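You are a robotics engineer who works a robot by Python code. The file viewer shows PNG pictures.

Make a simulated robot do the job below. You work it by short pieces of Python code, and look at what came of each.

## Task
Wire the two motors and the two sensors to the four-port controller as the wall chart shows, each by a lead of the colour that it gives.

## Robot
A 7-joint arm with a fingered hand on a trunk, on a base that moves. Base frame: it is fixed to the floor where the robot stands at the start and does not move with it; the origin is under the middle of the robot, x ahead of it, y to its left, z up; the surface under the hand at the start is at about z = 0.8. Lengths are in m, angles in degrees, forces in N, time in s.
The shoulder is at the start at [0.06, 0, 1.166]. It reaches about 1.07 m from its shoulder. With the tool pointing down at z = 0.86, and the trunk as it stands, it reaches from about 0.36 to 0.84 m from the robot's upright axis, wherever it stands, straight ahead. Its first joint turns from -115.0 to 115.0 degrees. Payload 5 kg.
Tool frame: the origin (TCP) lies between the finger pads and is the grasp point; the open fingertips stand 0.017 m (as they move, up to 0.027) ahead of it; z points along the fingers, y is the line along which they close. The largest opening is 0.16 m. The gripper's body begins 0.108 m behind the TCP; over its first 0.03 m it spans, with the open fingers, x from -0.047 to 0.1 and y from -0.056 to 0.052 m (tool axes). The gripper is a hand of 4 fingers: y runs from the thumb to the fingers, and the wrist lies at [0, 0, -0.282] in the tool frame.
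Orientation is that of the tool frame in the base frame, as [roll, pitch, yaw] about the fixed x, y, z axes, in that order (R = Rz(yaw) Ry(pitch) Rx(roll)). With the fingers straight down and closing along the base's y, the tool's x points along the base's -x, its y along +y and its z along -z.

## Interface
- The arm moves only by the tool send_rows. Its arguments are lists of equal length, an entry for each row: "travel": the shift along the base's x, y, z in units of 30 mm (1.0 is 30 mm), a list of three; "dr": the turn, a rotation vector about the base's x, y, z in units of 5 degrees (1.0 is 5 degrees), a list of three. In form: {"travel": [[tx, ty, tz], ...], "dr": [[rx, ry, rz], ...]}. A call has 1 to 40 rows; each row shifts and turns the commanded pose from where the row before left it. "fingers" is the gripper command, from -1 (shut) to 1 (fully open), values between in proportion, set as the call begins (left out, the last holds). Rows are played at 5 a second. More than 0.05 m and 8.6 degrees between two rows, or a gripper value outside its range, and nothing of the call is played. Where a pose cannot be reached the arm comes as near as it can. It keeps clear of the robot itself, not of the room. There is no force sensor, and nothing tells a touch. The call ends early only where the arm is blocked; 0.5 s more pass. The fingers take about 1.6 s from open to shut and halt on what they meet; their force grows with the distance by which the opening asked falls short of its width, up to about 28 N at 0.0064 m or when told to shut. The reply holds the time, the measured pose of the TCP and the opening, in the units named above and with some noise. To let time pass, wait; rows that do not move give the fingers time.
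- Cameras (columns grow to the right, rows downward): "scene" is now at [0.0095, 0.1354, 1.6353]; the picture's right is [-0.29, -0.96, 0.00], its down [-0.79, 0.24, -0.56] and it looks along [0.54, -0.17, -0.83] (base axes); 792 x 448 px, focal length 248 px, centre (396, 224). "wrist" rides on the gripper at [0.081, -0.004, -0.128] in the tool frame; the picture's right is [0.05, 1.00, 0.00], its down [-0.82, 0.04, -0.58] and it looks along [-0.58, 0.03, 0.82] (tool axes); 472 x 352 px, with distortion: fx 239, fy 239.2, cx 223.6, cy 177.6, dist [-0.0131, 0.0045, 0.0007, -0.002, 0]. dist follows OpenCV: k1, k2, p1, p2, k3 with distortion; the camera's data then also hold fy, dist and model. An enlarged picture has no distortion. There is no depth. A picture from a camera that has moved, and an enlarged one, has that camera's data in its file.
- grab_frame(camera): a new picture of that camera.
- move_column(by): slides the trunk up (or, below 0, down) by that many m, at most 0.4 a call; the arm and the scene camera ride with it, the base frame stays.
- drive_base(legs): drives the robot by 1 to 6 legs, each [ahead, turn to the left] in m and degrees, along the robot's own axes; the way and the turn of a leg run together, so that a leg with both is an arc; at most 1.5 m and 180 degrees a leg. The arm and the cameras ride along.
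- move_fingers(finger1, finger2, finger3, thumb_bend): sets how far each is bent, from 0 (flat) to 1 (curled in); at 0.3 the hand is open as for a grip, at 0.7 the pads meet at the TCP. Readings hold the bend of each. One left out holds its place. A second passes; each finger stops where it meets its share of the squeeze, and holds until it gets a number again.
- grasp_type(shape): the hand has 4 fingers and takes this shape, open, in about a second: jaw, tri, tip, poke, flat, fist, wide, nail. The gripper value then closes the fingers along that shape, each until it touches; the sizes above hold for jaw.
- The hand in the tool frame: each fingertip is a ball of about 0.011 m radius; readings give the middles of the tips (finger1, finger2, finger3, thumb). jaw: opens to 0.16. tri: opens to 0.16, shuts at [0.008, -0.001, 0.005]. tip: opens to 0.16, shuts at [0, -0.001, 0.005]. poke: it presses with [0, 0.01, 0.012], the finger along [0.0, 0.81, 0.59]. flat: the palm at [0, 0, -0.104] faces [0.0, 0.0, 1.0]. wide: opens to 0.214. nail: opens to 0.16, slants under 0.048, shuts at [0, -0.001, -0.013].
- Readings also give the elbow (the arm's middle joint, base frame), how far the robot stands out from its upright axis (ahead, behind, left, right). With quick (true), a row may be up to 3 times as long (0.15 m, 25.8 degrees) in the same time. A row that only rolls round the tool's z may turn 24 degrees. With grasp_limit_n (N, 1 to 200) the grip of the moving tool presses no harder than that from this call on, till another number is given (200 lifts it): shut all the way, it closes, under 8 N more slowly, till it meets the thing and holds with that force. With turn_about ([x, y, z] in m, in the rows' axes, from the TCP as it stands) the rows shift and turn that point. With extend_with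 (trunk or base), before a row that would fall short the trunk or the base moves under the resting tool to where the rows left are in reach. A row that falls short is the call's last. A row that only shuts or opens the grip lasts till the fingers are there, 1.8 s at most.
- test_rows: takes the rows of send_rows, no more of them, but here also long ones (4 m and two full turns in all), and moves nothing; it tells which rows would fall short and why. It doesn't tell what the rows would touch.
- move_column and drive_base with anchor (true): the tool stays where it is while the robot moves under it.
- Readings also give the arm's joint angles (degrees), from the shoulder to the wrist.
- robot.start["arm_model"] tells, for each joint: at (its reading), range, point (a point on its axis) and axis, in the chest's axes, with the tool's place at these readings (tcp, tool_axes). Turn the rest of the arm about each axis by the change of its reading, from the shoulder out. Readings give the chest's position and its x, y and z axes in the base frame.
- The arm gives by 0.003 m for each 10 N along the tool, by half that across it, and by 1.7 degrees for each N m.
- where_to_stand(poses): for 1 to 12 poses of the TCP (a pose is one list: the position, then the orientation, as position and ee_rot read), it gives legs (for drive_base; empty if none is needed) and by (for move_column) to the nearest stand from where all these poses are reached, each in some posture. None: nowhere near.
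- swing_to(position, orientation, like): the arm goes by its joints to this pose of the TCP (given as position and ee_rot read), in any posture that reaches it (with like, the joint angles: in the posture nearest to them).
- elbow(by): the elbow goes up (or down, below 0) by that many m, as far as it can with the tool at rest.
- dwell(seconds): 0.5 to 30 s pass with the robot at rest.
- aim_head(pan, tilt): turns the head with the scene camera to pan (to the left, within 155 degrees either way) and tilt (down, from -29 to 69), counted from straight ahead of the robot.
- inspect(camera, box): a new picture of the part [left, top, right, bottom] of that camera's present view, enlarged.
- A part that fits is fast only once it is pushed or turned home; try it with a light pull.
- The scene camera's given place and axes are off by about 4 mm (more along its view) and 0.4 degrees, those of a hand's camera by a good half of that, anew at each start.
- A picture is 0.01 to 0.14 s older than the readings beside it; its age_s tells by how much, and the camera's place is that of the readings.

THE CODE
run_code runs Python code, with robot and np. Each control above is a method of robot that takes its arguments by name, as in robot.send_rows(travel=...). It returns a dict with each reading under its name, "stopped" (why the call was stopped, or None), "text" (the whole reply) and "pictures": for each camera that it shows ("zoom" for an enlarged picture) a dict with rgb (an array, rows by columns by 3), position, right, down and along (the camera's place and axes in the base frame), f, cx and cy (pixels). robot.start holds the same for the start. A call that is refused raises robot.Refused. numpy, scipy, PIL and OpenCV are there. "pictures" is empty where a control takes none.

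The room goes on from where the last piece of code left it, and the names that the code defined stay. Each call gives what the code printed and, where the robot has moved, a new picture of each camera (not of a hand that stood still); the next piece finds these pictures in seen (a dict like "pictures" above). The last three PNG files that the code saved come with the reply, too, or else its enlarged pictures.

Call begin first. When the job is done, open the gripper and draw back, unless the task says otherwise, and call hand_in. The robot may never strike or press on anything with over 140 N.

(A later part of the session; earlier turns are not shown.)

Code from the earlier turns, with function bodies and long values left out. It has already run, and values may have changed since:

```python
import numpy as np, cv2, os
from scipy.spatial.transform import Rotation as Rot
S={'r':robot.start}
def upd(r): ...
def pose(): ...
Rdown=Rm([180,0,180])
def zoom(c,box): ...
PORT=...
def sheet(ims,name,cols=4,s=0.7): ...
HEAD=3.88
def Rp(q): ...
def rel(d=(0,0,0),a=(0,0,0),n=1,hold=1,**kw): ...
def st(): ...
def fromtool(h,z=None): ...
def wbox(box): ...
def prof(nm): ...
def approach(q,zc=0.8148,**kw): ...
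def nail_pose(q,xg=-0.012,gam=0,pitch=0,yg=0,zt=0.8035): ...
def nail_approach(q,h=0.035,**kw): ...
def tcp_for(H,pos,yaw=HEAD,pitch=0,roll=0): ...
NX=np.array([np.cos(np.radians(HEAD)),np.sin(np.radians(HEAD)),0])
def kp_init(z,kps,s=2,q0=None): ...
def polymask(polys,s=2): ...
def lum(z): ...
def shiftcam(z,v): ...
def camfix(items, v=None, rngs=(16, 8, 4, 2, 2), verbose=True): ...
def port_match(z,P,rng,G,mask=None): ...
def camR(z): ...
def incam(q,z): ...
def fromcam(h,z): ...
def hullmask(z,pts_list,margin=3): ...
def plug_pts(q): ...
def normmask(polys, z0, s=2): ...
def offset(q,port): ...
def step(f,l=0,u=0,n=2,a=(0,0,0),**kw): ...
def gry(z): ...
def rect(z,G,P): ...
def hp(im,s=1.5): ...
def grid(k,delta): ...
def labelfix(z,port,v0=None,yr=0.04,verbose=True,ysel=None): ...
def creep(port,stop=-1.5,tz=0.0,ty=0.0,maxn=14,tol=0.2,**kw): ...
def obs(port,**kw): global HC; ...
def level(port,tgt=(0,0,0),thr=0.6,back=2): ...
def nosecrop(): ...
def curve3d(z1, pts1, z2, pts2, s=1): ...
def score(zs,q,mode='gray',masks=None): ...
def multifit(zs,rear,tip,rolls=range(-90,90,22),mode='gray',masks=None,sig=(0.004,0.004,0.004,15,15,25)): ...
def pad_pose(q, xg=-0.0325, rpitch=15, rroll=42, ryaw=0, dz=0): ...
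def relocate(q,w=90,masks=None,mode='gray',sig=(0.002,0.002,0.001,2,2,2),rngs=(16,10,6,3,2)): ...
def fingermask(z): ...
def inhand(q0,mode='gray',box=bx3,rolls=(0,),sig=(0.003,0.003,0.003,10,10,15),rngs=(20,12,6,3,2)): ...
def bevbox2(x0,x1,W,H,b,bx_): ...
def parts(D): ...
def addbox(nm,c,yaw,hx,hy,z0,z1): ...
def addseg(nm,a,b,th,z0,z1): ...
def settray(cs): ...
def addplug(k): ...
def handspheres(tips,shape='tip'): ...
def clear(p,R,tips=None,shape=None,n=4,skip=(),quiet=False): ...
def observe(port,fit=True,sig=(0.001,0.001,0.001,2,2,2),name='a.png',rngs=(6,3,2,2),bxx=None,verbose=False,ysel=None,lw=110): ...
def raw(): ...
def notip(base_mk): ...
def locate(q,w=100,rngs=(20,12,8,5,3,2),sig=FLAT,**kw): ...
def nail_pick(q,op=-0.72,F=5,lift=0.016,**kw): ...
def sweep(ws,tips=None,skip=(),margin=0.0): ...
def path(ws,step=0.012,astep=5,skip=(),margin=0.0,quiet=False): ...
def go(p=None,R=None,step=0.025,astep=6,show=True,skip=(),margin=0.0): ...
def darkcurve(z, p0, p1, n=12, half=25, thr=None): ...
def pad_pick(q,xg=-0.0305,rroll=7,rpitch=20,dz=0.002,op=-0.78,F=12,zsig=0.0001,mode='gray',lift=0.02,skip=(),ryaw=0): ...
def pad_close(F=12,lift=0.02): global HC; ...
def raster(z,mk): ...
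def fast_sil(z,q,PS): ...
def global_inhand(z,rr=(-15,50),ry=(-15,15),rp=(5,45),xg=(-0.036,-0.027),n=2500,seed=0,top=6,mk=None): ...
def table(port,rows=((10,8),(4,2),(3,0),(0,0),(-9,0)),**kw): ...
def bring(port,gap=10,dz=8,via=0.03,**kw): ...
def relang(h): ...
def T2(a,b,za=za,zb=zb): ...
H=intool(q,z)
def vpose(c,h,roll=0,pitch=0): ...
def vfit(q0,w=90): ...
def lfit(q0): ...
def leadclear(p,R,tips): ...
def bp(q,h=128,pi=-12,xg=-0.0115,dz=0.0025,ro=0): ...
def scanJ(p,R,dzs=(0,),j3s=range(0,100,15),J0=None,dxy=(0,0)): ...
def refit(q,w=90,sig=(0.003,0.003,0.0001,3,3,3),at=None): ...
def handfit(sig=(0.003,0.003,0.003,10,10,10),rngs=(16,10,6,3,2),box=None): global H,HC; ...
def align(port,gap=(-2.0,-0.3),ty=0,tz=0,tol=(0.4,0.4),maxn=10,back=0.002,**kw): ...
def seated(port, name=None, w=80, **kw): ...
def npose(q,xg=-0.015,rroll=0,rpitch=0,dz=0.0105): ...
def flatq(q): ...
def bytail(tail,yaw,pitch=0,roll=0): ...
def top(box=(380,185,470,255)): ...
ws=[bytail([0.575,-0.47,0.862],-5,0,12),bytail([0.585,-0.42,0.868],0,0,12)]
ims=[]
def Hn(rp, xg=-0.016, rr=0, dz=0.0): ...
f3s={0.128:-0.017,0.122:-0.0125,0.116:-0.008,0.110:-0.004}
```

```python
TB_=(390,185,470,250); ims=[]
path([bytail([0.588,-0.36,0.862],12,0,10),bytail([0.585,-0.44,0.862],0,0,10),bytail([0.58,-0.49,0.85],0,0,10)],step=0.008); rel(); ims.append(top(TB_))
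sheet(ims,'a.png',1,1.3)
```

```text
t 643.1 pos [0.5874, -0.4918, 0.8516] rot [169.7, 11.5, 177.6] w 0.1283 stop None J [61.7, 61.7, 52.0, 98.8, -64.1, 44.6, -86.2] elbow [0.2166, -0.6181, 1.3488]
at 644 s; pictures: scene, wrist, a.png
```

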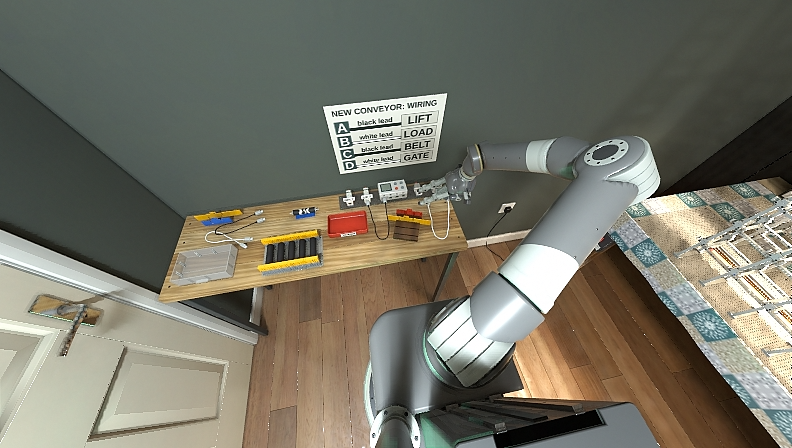

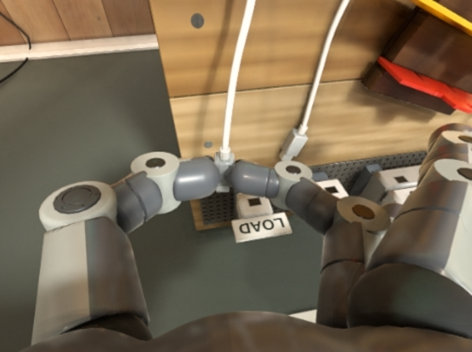

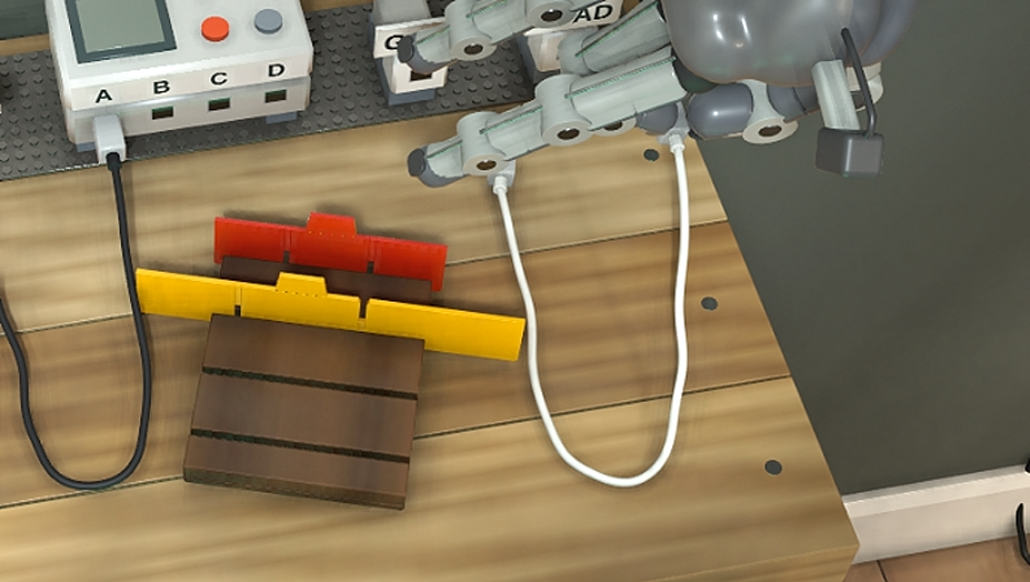

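```python
ims=[]
path([bytail([0.575,-0.48,0.885],0,20,20)],step=0.008,astep=4); rel(); ims.append(top(TB_)); w=wbox([0,0,472,352]); ims.append(w['rgb'])
path([bytail([0.575,-0.475,0.915],0,25,25)],step=0.008,astep=4); rel(); ims.append(top(TB_)); w=wbox([0,0,472,352]); ims.append(w['rgb'])
sheet(ims,'a.png',2,1)
```

```text
t 645.3 pos [0.5819, -0.4787, 0.8844] rot [161.2, -9.2, 175.6] w 0.1283 stop None J [53.9, 67.1, 51.6, 77.2, -55.9, 80.2, -107.2] elbow [0.2612, -0.5987, 1.3152]
t 647.0 pos [0.5806, -0.4734, 0.9132] rot [156.7, -14.1, 174.7] w 0.1283 stop None J [53.1, 68.4, 52.7, 71.3, -54.9, 90.9, -111.7] elbow [0.263, -0.5958, 1.3057]
at 647 s; pictures: scene, wrist, a.png
```

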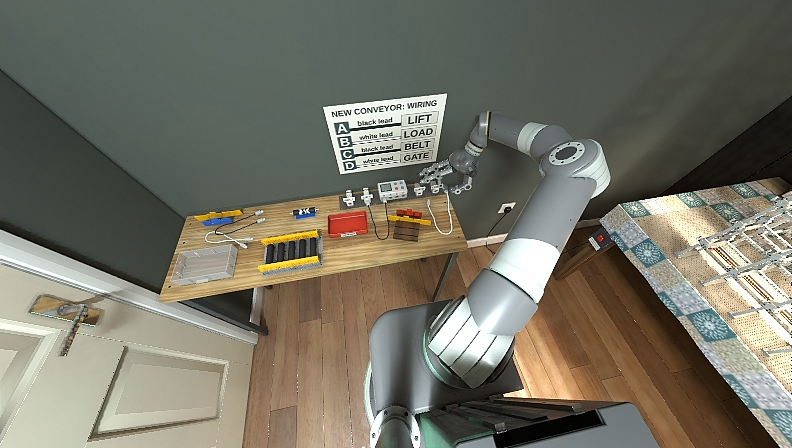

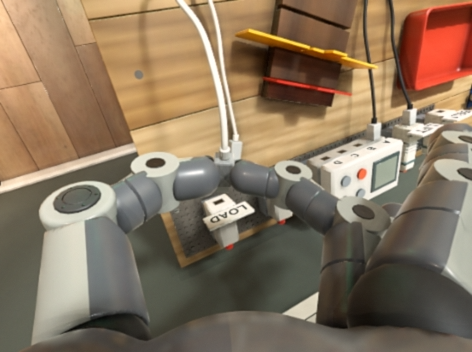

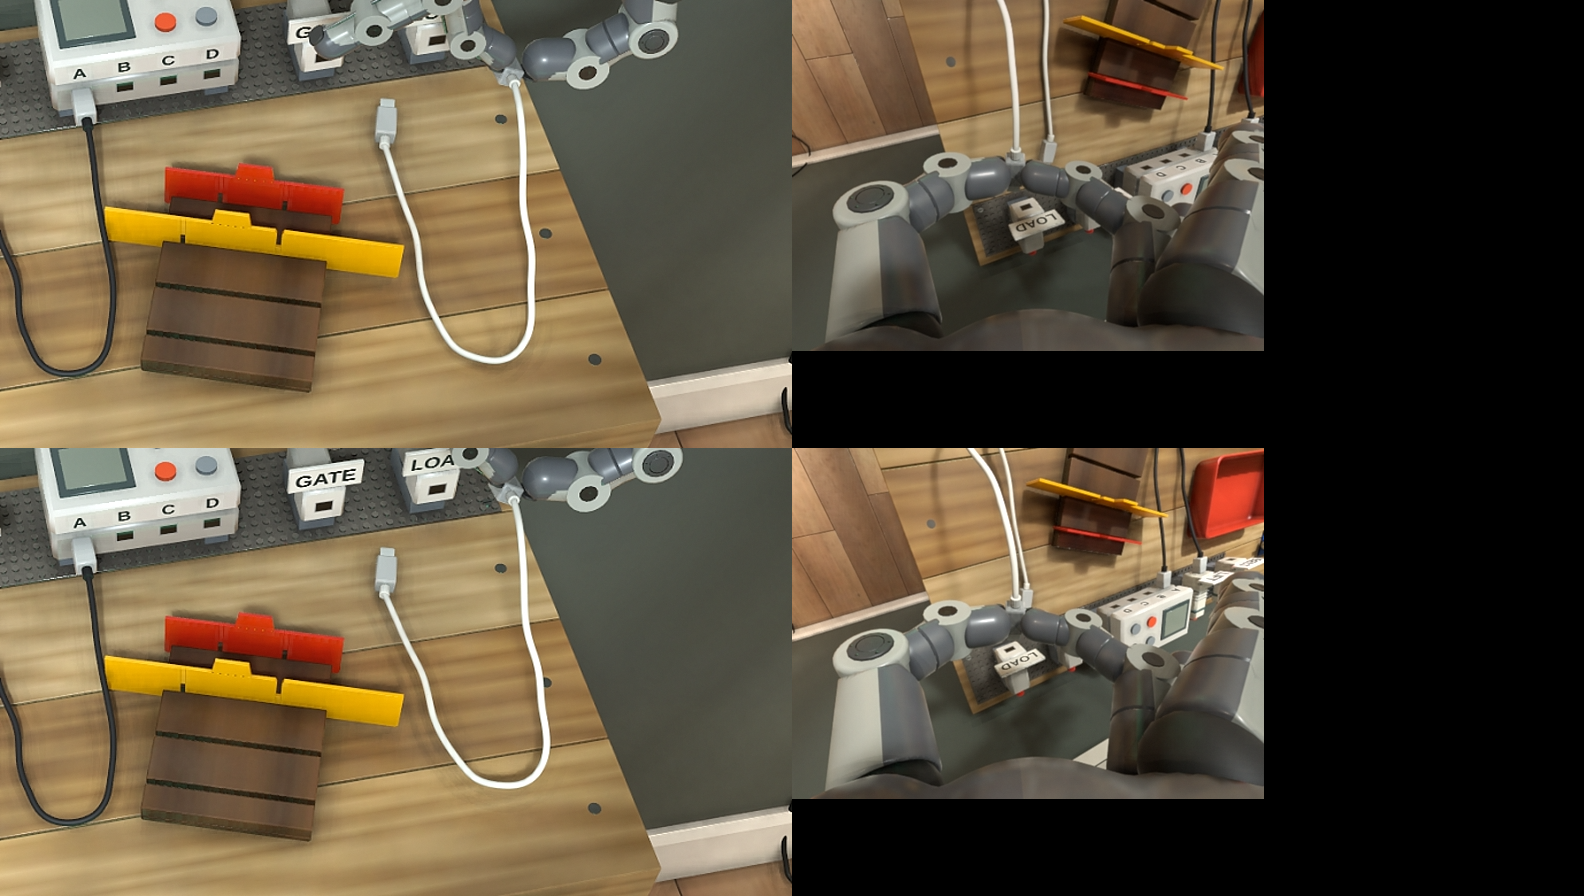

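```python
zs=zoom('scene',list(TB_)); w=wbox([0,0,472,352])
def trace(z,start,end,dark=False,n=12,thr=None):
    # brightest (or darkest) least-cost path between two pixels
    import heapq
    im=np.asarray(z['rgb']).astype(float); v=im.min(2) if not dark else 255-im.max(2); v=cv2.GaussianBlur(v,(0,0),1.5); c=(np.clip(v.max()-v,0,None)/40+0.2)**2
    Hh,W=c.shape; D=np.full((Hh,W),np.inf); s_=(int(start[1]),int(start[0])); e=(int(end[1]),int(end[0])); D[s_]=0; pr={}; h=[(0,s_)]
    while h:
        d,u=heapq.heappop(h)
        if u==e: break
        if d>D[u]: continue
        for dy in (-1,0,1):
            for dx in (-1,0,1):
                y,x=u[0]+dy,u[1]+dx
                if 0<=y<Hh and 0<=x<W:
                    nd=d+c[y,x]*np.hypot(dx,dy)
                    if nd<D[y,x]: D[y,x]=nd; pr[(y,x)]=u; heapq.heappush(h,(nd,(y,x)))
    P=[e]
    while P[-1]!=s_: P.append(pr[P[-1]])
    P=np.array(P[::-1])[:,::-1].astype(float); return P[np.linspace(0,len(P)-1,n).astype(int)]
a=trace(zs,(386,148),(440,285),n=7); b=trace(w,(235,138),(212,1),n=15)
c3=curve3d(zs,a,w,b)
```

```text
[ 0.6049 -0.4184  0.785 ] 0.08
[ 0.5854 -0.4202  0.7867] 0.05
[ 0.5627 -0.4213  0.7923] 0.07
[ 0.5417 -0.4242  0.7961] 0.02
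[ 0.524  -0.4261  0.7961] 0.04
[ 0.4986 -0.4221  0.8088] 0.02
[ 0.4807 -0.4236  0.8103] 0.05
at 647 s; pictures: 1489_zoom.png, 1490_zoom.png
```

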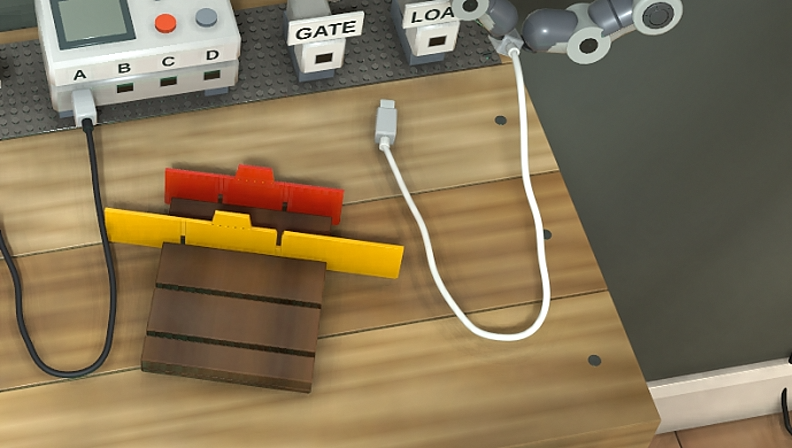

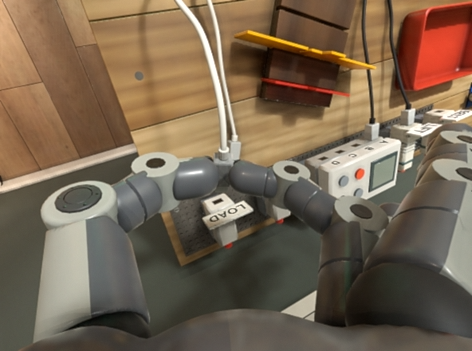

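```python
ims=[]
path([bytail([0.57,-0.46,0.958],0,25,22)],step=0.008,astep=4); rel(); ims.append(top(TB_)); ims.append(wbox([0,0,472,352])['rgb'])
path([bytail([0.57,-0.415,0.958],-5,25,22)],step=0.006,astep=4); rel(); ims.append(top(TB_)); ims.append(wbox([0,0,472,352])['rgb'])
sheet(ims,'a.png',2,1)
```

```text
t 649.1 pos [0.5772, -0.4581, 0.9569] rot [159.7, -14.2, 174.6] w 0.1283 stop None J [52.4, 62.7, 53.3, 74.7, -54.7, 92.2, -109.2] elbow [0.2602, -0.5823, 1.343]
t 651.6 pos [0.5765, -0.4141, 0.9567] rot [159.7, -14.2, 170.4] w 0.1283 stop None J [51.9, 61.1, 54.7, 79.9, -51.2, 85.9, -99.1] elbow [0.2584, -0.5752, 1.3547]
at 652 s; pictures: scene, wrist, a.png
```

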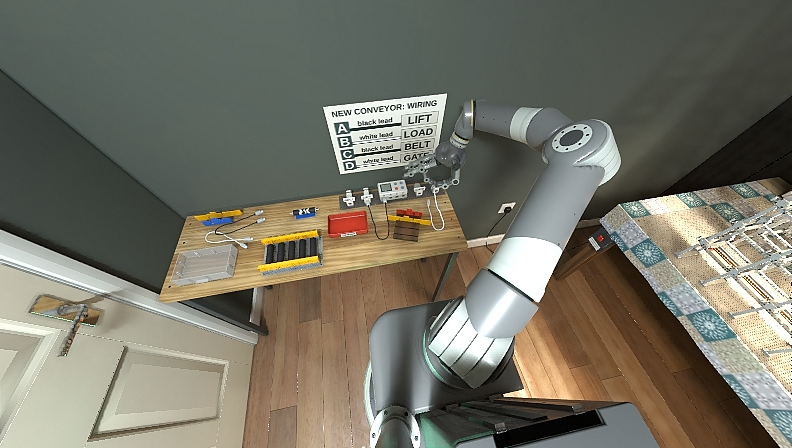

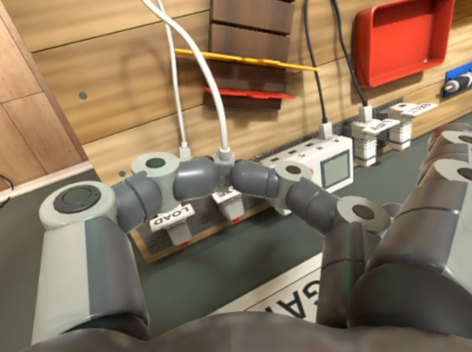

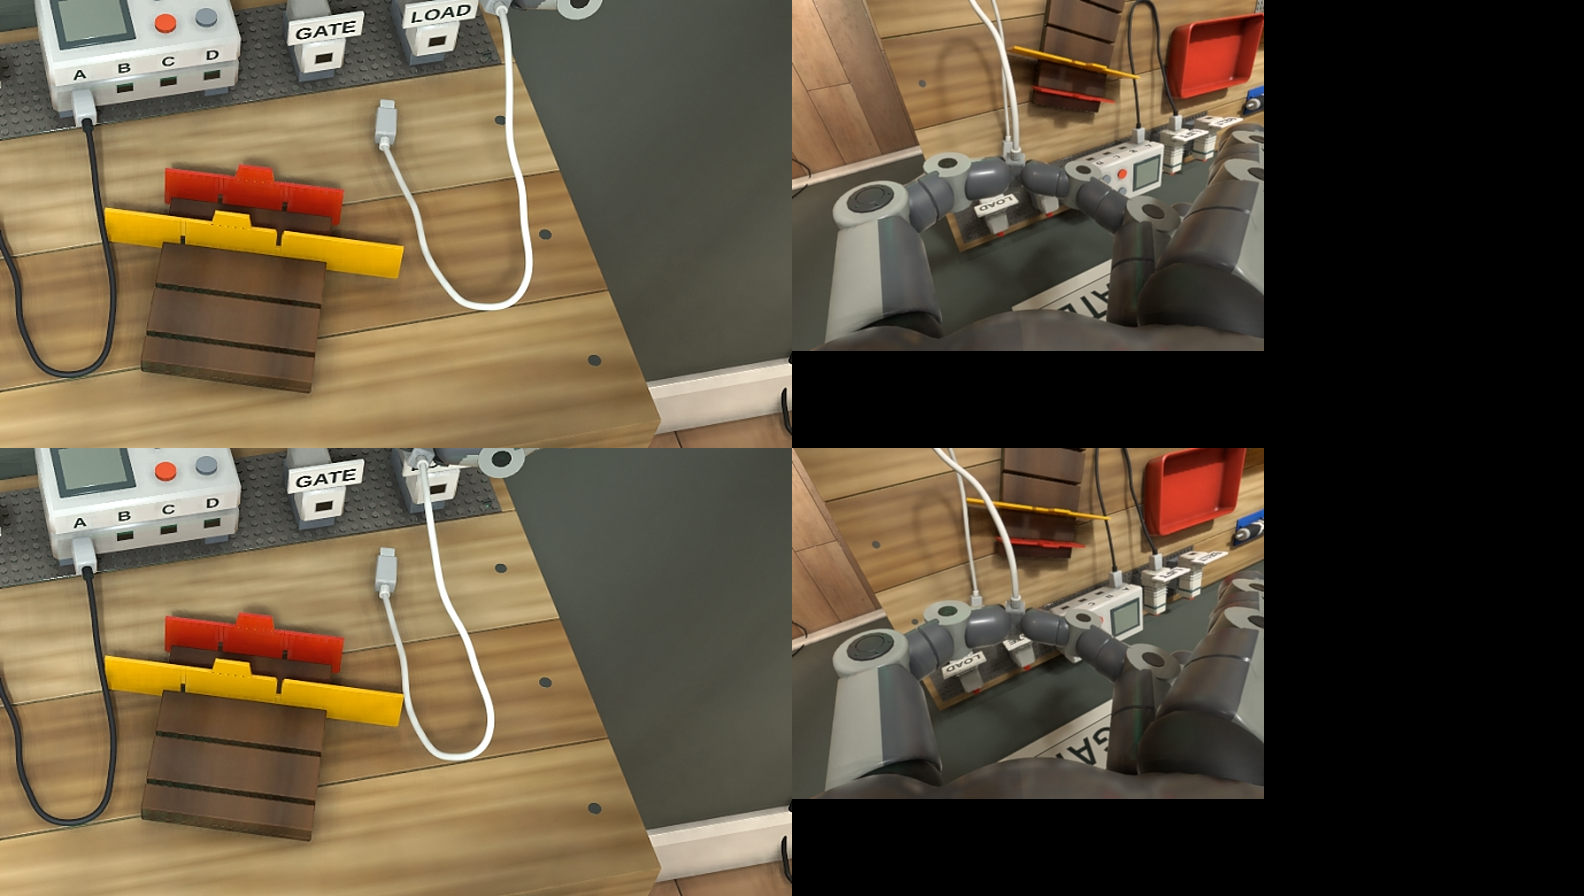

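```python
ims=[]
def view(box=(400,190,450,225)): return top(box)
path([bytail([0.585,-0.40,1.0],-10,15,15)],step=0.006,astep=4); rel(); ims.append(view()); ims.append(wbox([100,0,340,180])['rgb'])
path([bytail([0.585,-0.35,1.01],-15,15,15)],step=0.006,astep=4); rel(); ims.append(view()); ims.append(wbox([100,0,340,180])['rgb'])
sheet(ims,'a.png',2,1)
```

```text
t 654.1 pos [0.5908, -0.4022, 1.0002] rot [165.7, -3.5, 166.7] w 0.1283 stop None J [54.2, 51.9, 58.6, 89.5, -51.9, 73.3, -85.9] elbow [0.2305, -0.5589, 1.4061]
t 656.8 pos [0.5927, -0.35, 1.0093] rot [165.5, -3.5, 161.5] w 0.1283 stop None J [51.0, 49.4, 58.9, 92.5, -49.3, 69.3, -74.9] elbow [0.2359, -0.5389, 1.4239]
at 657 s; pictures: scene, wrist, a.png
```

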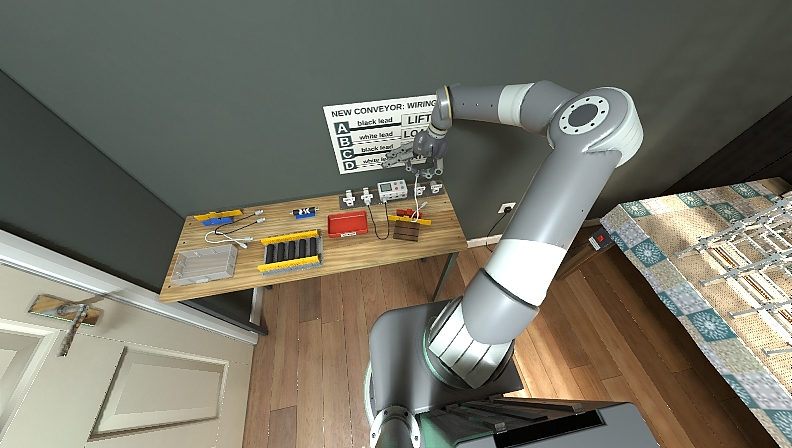

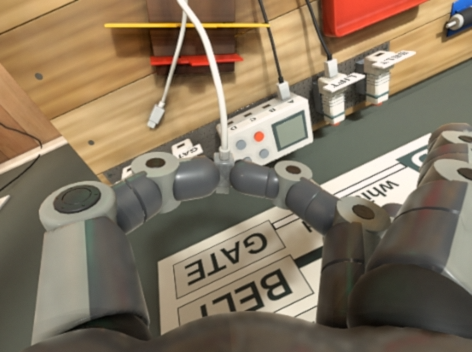

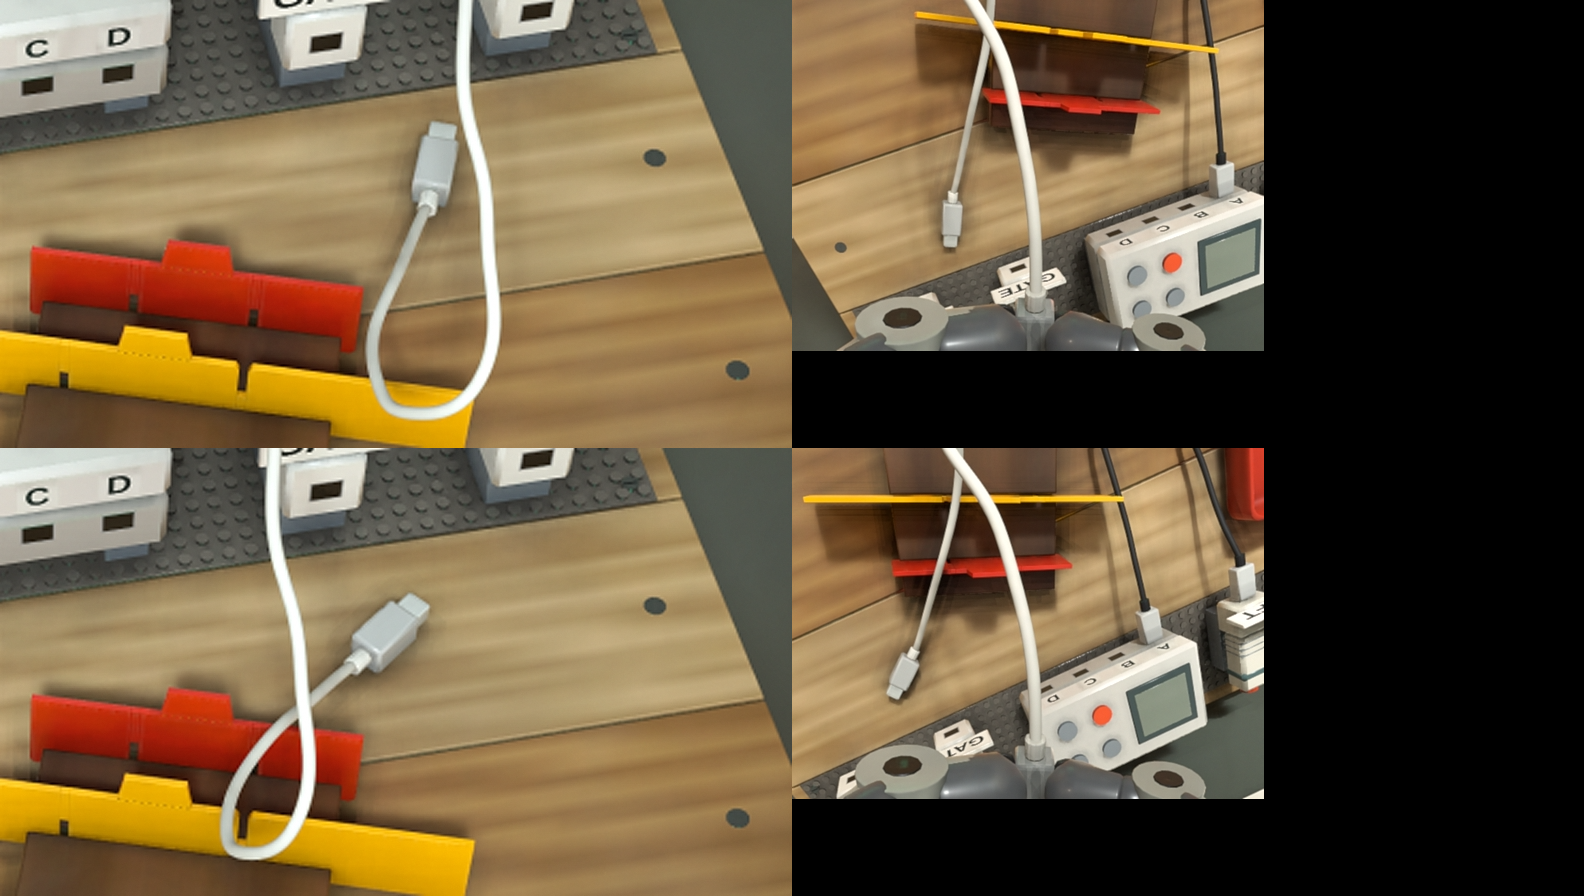

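```python
ims=[]
for t in ([0.60,-0.315,1.01],[0.615,-0.29,1.015]):
    path([bytail(t,-10,12,15)],step=0.005,astep=4); rel(); ims.append(view())
for t in ([0.60,-0.33,1.01],[0.595,-0.36,1.01]):
    path([bytail(t,-10,12,15)],step=0.005,astep=4); rel(); ims.append(view())
sheet(ims,'a.png',2,0.8)
```

```text
t 660.9 pos [0.6049, -0.3143, 1.0106] rot [165.4, -0.8, 166.2] w 0.1283 stop None J [47.6, 50.2, 60.0, 92.3, -51.6, 67.5, -74.2] elbow [0.248, -0.5255, 1.4173]
t 663.1 pos [0.6216, -0.2927, 1.0154] rot [165.3, -0.8, 166.6] w 0.1283 stop None J [43.4, 51.2, 59.0, 88.3, -52.1, 69.4, -74.0] elbow [0.2657, -0.5094, 1.4138]
t 665.6 pos [0.6096, -0.3284, 1.0088] rot [165.2, -0.8, 166.6] w 0.1283 stop None J [48.0, 50.6, 59.2, 91.0, -51.2, 68.3, -76.9] elbow [0.2479, -0.5311, 1.4154]
t 668.1 pos [0.5988, -0.3614, 1.0092] rot [165.8, -0.3, 167.1] w 0.1283 stop None J [52.2, 50.1, 60.0, 92.5, -51.8, 68.5, -80.0] elbow [0.2312, -0.5446, 1.419]
at 669 s; pictures: scene, wrist, a.png
```

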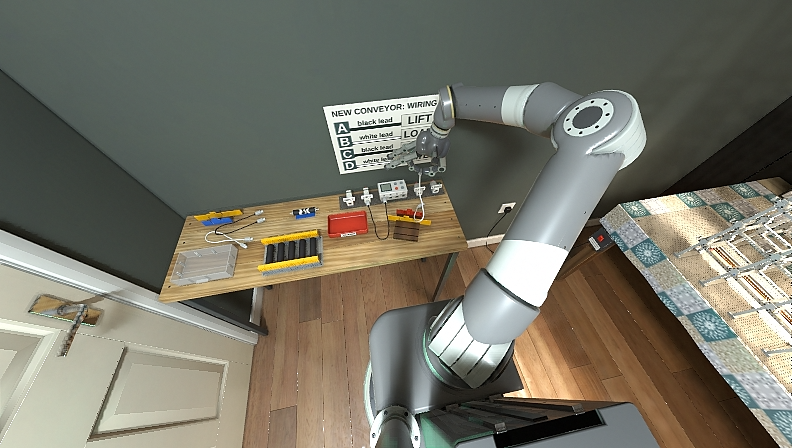

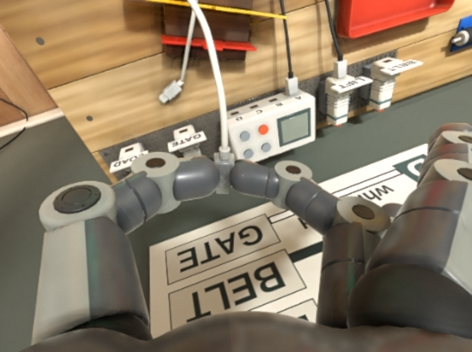

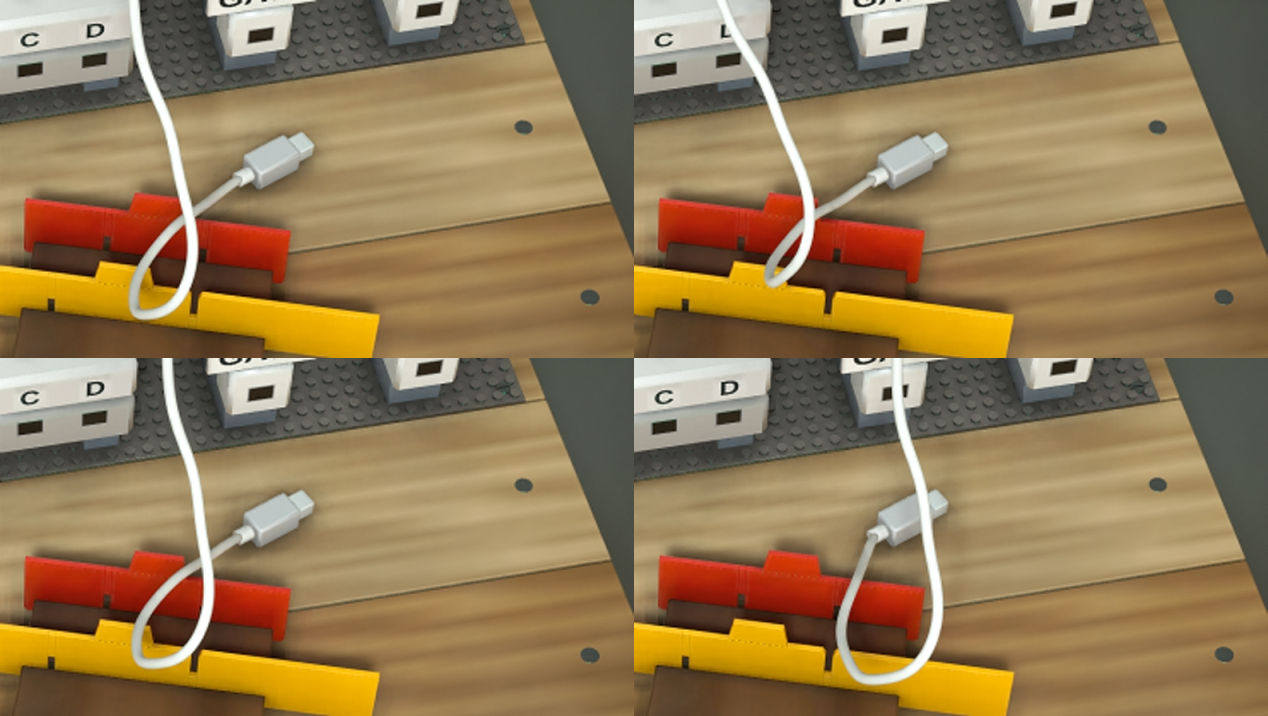

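```python
ims=[]
for t in ([0.575,-0.39,1.01],[0.56,-0.415,1.01],[0.55,-0.435,1.01]):
    path([bytail(t,-10,12,15)],step=0.005,astep=4); rel(); ims.append(view())
sheet(ims,'a.png',2,0.8)
```

```text
t 670.3 pos [0.5833, -0.392, 1.0109] rot [165.6, -0.8, 166.6] w 0.1283 stop None J [56.3, 49.1, 60.4, 94.2, -50.8, 68.9, -82.6] elbow [0.2144, -0.5595, 1.4233]
t 672.5 pos [0.5661, -0.4158, 1.0095] rot [165.1, -0.4, 166.5] w 0.1283 stop None J [60.9, 48.2, 61.3, 97.2, -49.7, 67.3, -84.8] elbow [0.1948, -0.5671, 1.4309]
t 674.2 pos [0.5565, -0.4347, 1.0095] rot [165.2, -0.9, 166.6] w 0.1283 stop None J [63.6, 48.5, 62.2, 97.4, -50.5, 68.7, -86.8] elbow [0.1804, -0.5786, 1.4306]
at 675 s; pictures: scene, wrist, a.png
```

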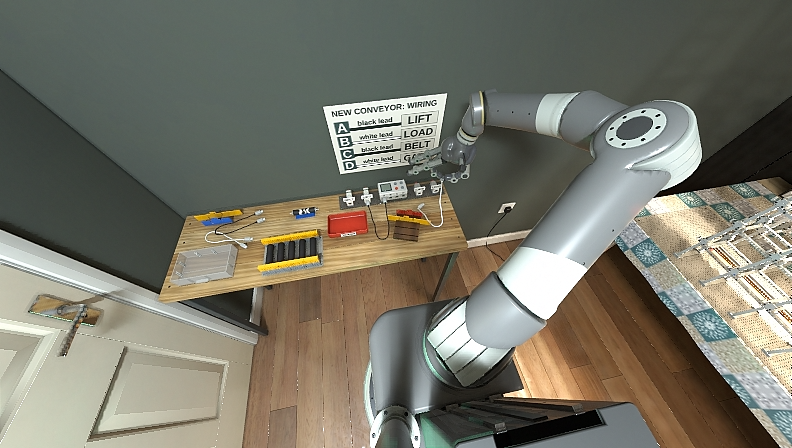

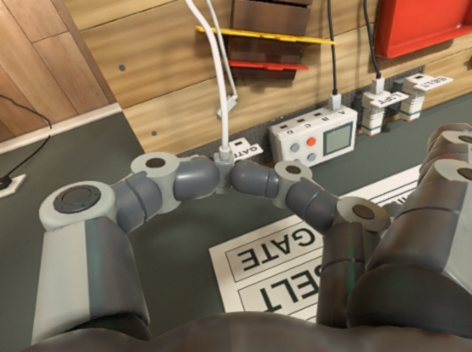

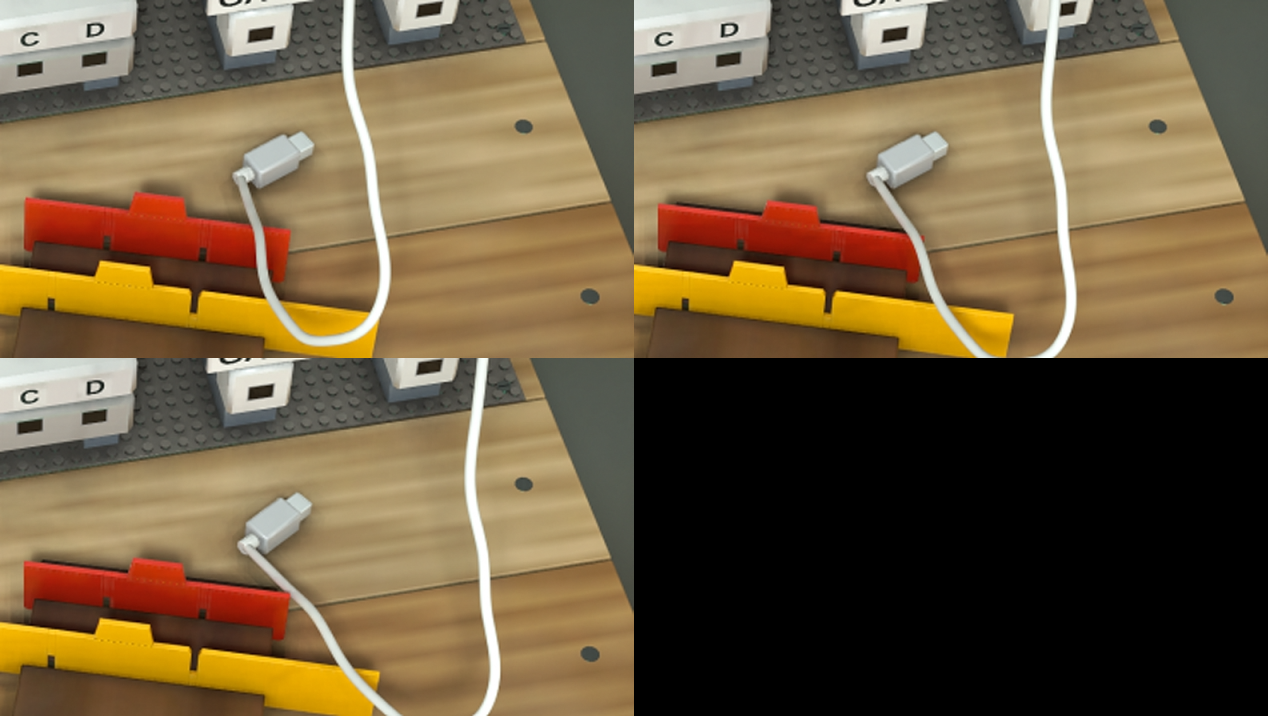

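```python
ims=[]
for t in ([0.56,-0.445,1.025],[0.565,-0.46,1.025],[0.565,-0.475,1.025]):
    path([bytail(t,-10,12,15)],step=0.005,astep=4); rel(); ims.append(view())
sheet(ims,'a.png',2,0.8)
```

```text
t 676.1 pos [0.5661, -0.4463, 1.0247] rot [165.6, -0.7, 166.4] w 0.1283 stop None J [62.9, 48.2, 61.8, 94.2, -50.8, 72.0, -89.4] elbow [0.1847, -0.5745, 1.4296]
t 677.8 pos [0.5727, -0.4591, 1.0268] rot [165.0, -0.3, 166.6] w 0.1283 stop None J [63.2, 49.1, 61.4, 92.2, -50.8, 72.9, -91.6] elbow [0.1861, -0.5803, 1.4252]
t 679.5 pos [0.5712, -0.4756, 1.0252] rot [165.5, -0.9, 166.6] w 0.1283 stop None J [63.5, 49.4, 60.6, 90.9, -51.2, 74.4, -93.7] elbow [0.1822, -0.5814, 1.4231]
at 680 s; pictures: scene, wrist, a.png
```

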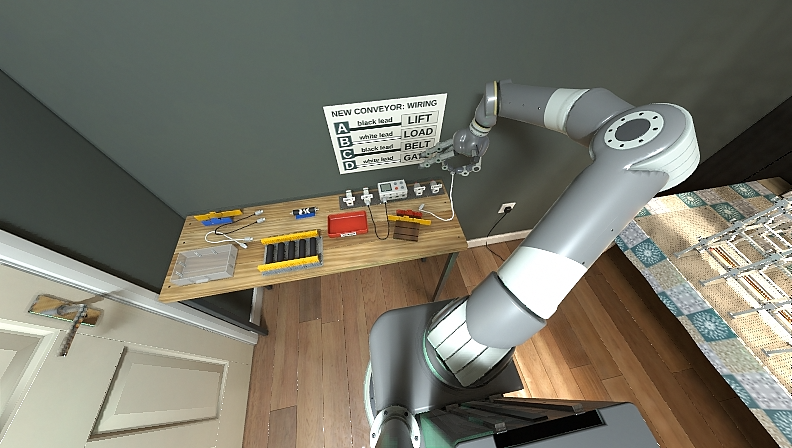

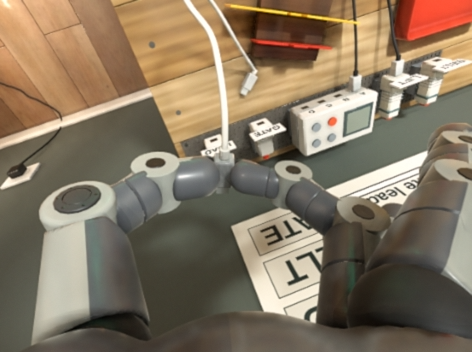

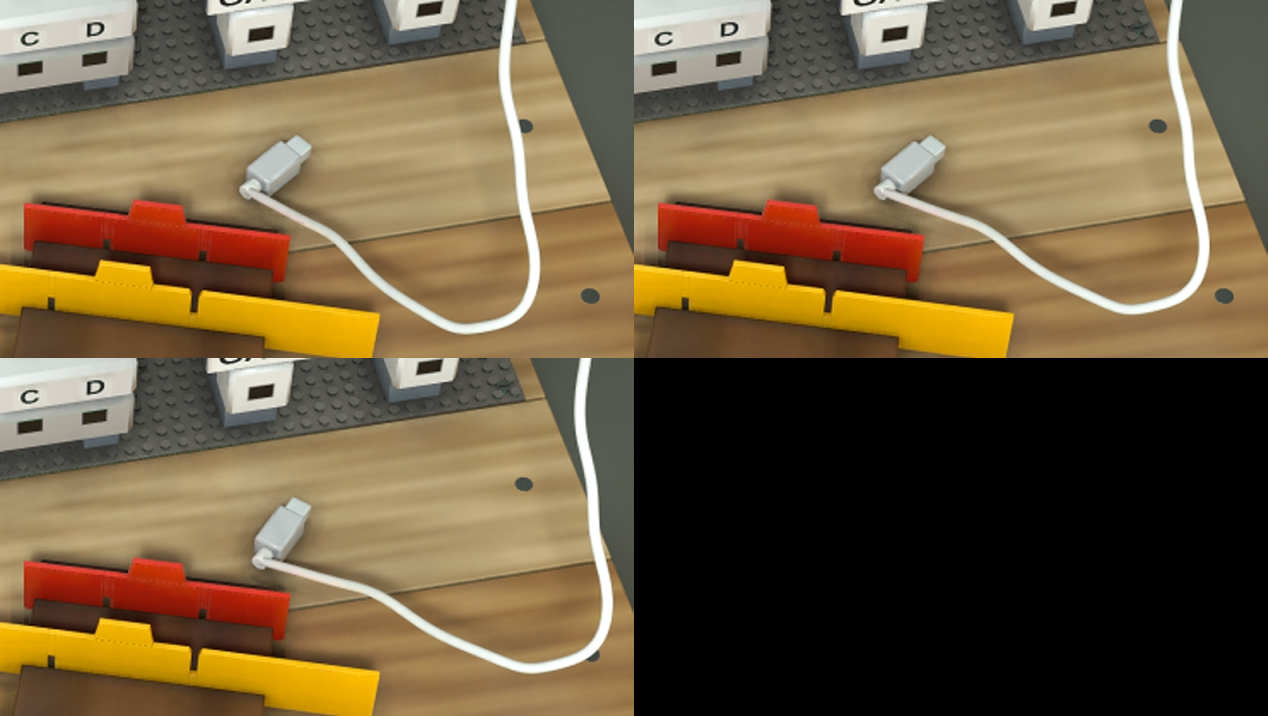

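```python
ims=[]
for t in ([0.565,-0.492,1.025],[0.60,-0.44,1.05],[0.625,-0.425,1.08],[0.63,-0.42,1.10]):
    path([bytail(t,-10,5,15)],step=0.005,astep=4); rel(); ims.append(view())
sheet(ims,'a.png',2,0.8); clear(*pose())
```

```text
t 681.3 pos [0.5718, -0.4927, 1.0269] rot [164.9, 6.3, 166.7] w 0.1283 stop None J [69.5, 47.8, 63.4, 96.6, -50.0, 64.4, -92.0] elbow [0.1543, -0.5927, 1.4329]
t 684.8 pos [0.6065, -0.4406, 1.0504] rot [164.9, 6.2, 166.6] w 0.1283 stop None J [61.9, 47.5, 63.3, 92.1, -50.6, 67.3, -87.7] elbow [0.1883, -0.5674, 1.4363]
t 687.5 pos [0.6305, -0.4235, 1.0801] rot [165.3, 6.3, 166.8] w 0.1283 stop None J [57.1, 46.9, 62.6, 86.1, -51.0, 72.3, -88.6] elbow [0.2047, -0.5499, 1.4358]
t 689.3 pos [0.6366, -0.4222, 1.1002] rot [164.8, 6.4, 166.7] w 0.1283 stop None J [56.3, 46.2, 62.9, 83.5, -50.5, 75.2, -90.2] elbow [0.2079, -0.5463, 1.4425]
[(47.7, 'wall', 'f3_0'), (219.3, 'LOADlab', 'thumbnail'), (221.9, 'GATElab', 'thumbnail'), (238.6, 'LOAD', 'thumbnail')]
at 690 s; pictures: scene, wrist, a.png
```

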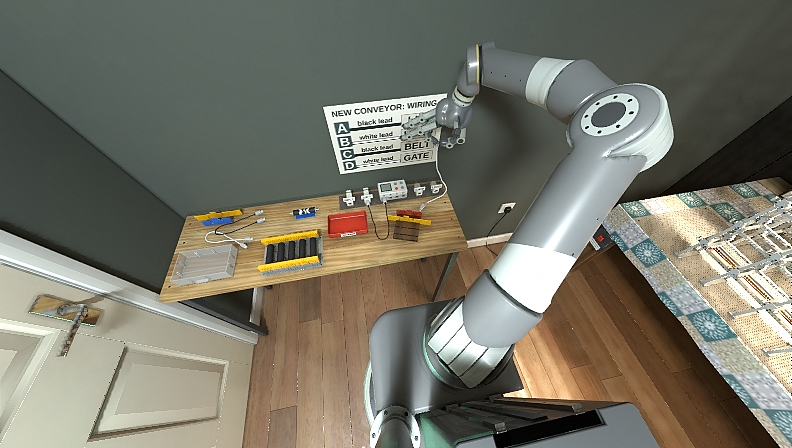

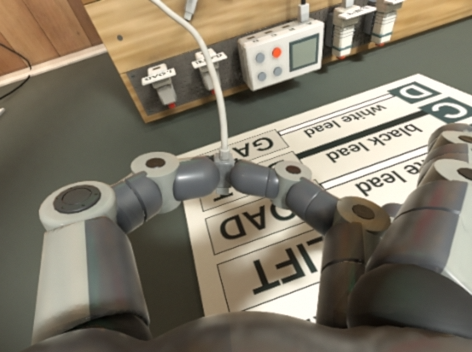

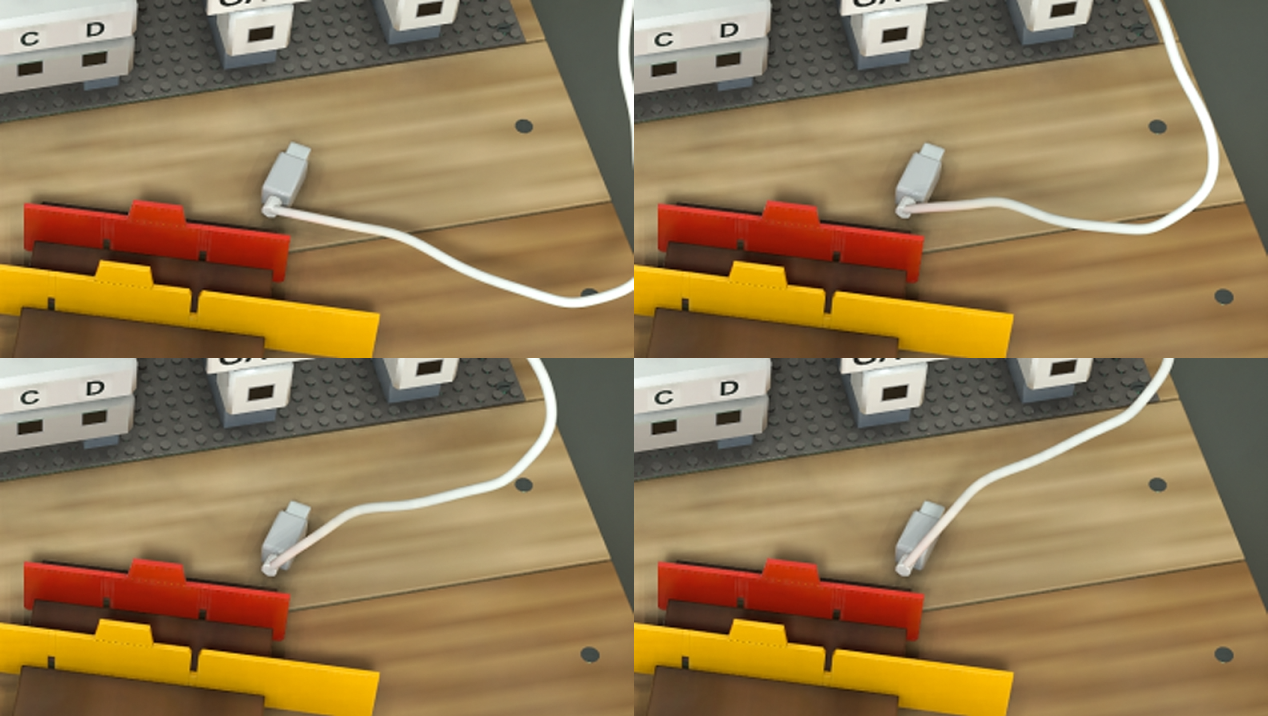

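```python
ims=[]
for t in ([0.62,-0.41,1.12],[0.62,-0.405,1.135],[0.62,-0.40,1.15],[0.62,-0.40,1.162]):
    path([bytail(t,-10,0,10)],step=0.004,astep=3); rel(); ims.append(view((405,185,450,218)))
sheet(ims,'a.png',2,0.8); clear(*pose())
```

```text
t 691.7 pos [0.6278, -0.4109, 1.1218] rot [170.0, 11.6, 167.4] w 0.1283 stop None J [58.3, 40.0, 65.3, 90.3, -52.5, 69.6, -83.6] elbow [0.184, -0.5247, 1.4702]
t 693.3 pos [0.6253, -0.4049, 1.1362] rot [169.9, 11.5, 167.4] w 0.1283 stop None J [57.9, 39.0, 65.7, 89.4, -52.0, 71.3, -84.2] elbow [0.1795, -0.5209, 1.4755]
t 695.0 pos [0.6275, -0.3995, 1.1519] rot [169.4, 11.5, 167.2] w 0.1283 stop None J [57.8, 38.2, 66.4, 88.2, -51.2, 73.0, -85.2] elbow [0.1785, -0.5199, 1.482]
t 696.5 pos [0.6259, -0.4004, 1.1639] rot [169.7, 11.6, 167.8] w 0.1283 stop None J [57.8, 37.5, 66.5, 87.2, -51.2, 74.8, -86.7] elbow [0.1784, -0.5145, 1.4828]
[(60.0, 'wall', 'f3_0'), (285.9, 'GATElab', 'thumbnail'), (286.0, 'LOADlab', 'thumbnail'), (300.7, 'ctrl', 'f2nail')]
at 697 s; pictures: scene, wrist, a.png
```

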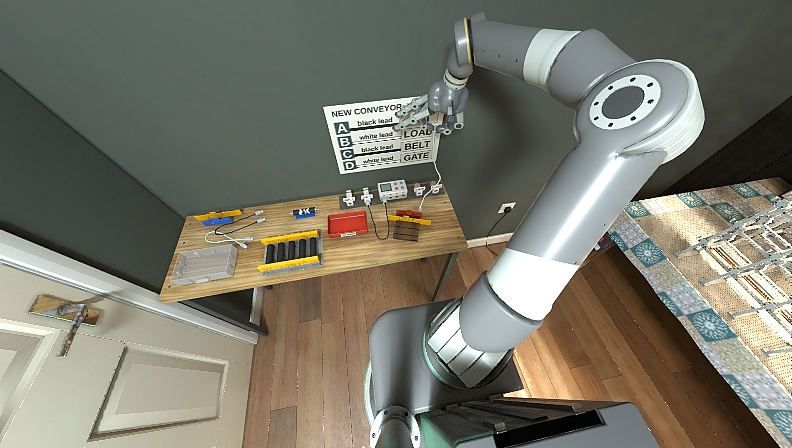

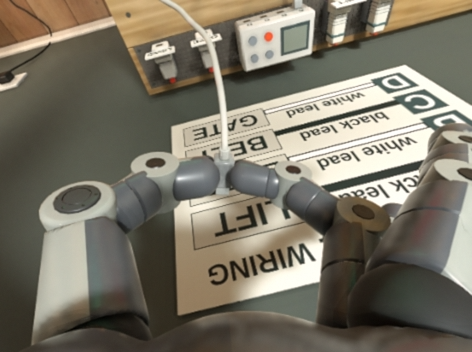

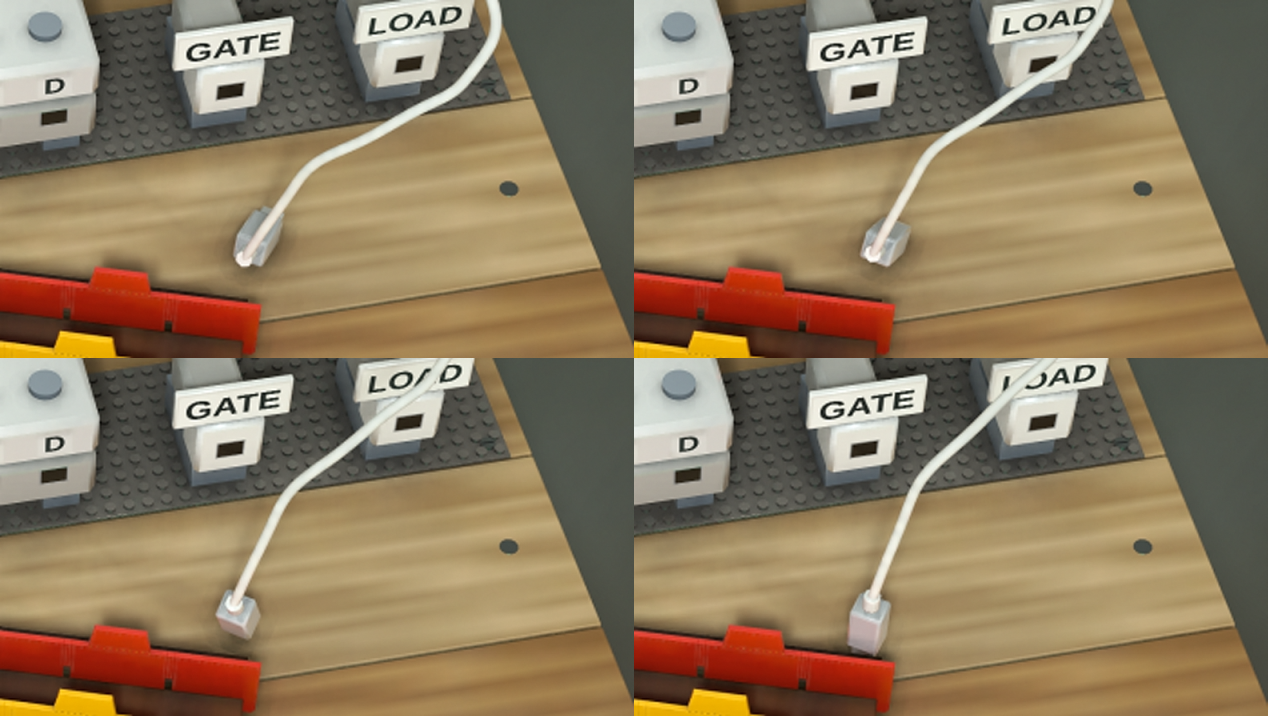

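```python
ims=[]; VB=(405,185,450,218)
for t,a in (([0.635,-0.402,1.170],(0,-5,5)),([0.655,-0.405,1.172],(8,-12,0))):
    path([bytail(t,*a)],step=0.003,astep=2); upd(robot.dwell(seconds=1.5)); ims.append(view(VB)); clear(*pose())
zs=zoom('scene',list(VB)); sheet(ims,'a.png',2,0.8)
```

```text
t 698.6 pos [0.6413, -0.4008, 1.1717] rot [174.7, 17.0, 178.5] w 0.1283 stop None J [57.6, 36.8, 67.5, 87.9, -54.1, 71.3, -93.2] elbow [0.1768, -0.5103, 1.487]
[(65.2, 'wall', 'f3_0'), (294.2, 'LOADlab', 'thumbnail'), (294.3, 'GATElab', 'thumbnail'), (306.8, 'ctrl', 'f2nail')]
t 701.8 pos [0.6607, -0.4023, 1.174] rot [179.9, 23.5, -172.4] w 0.1283 stop None J [59.1, 36.3, 68.9, 90.8, -56.2, 63.0, -95.5] elbow [0.1672, -0.5126, 1.4884]
[(64.3, 'wall', 'f3_0'), (296.4, 'ctrl', 'f1_0'), (298.4, 'LOADlab', 'thumbnail'), (298.8, 'GATElab', 'thumbnail')]
at 703 s; pictures: scene, wrist, a.png
```

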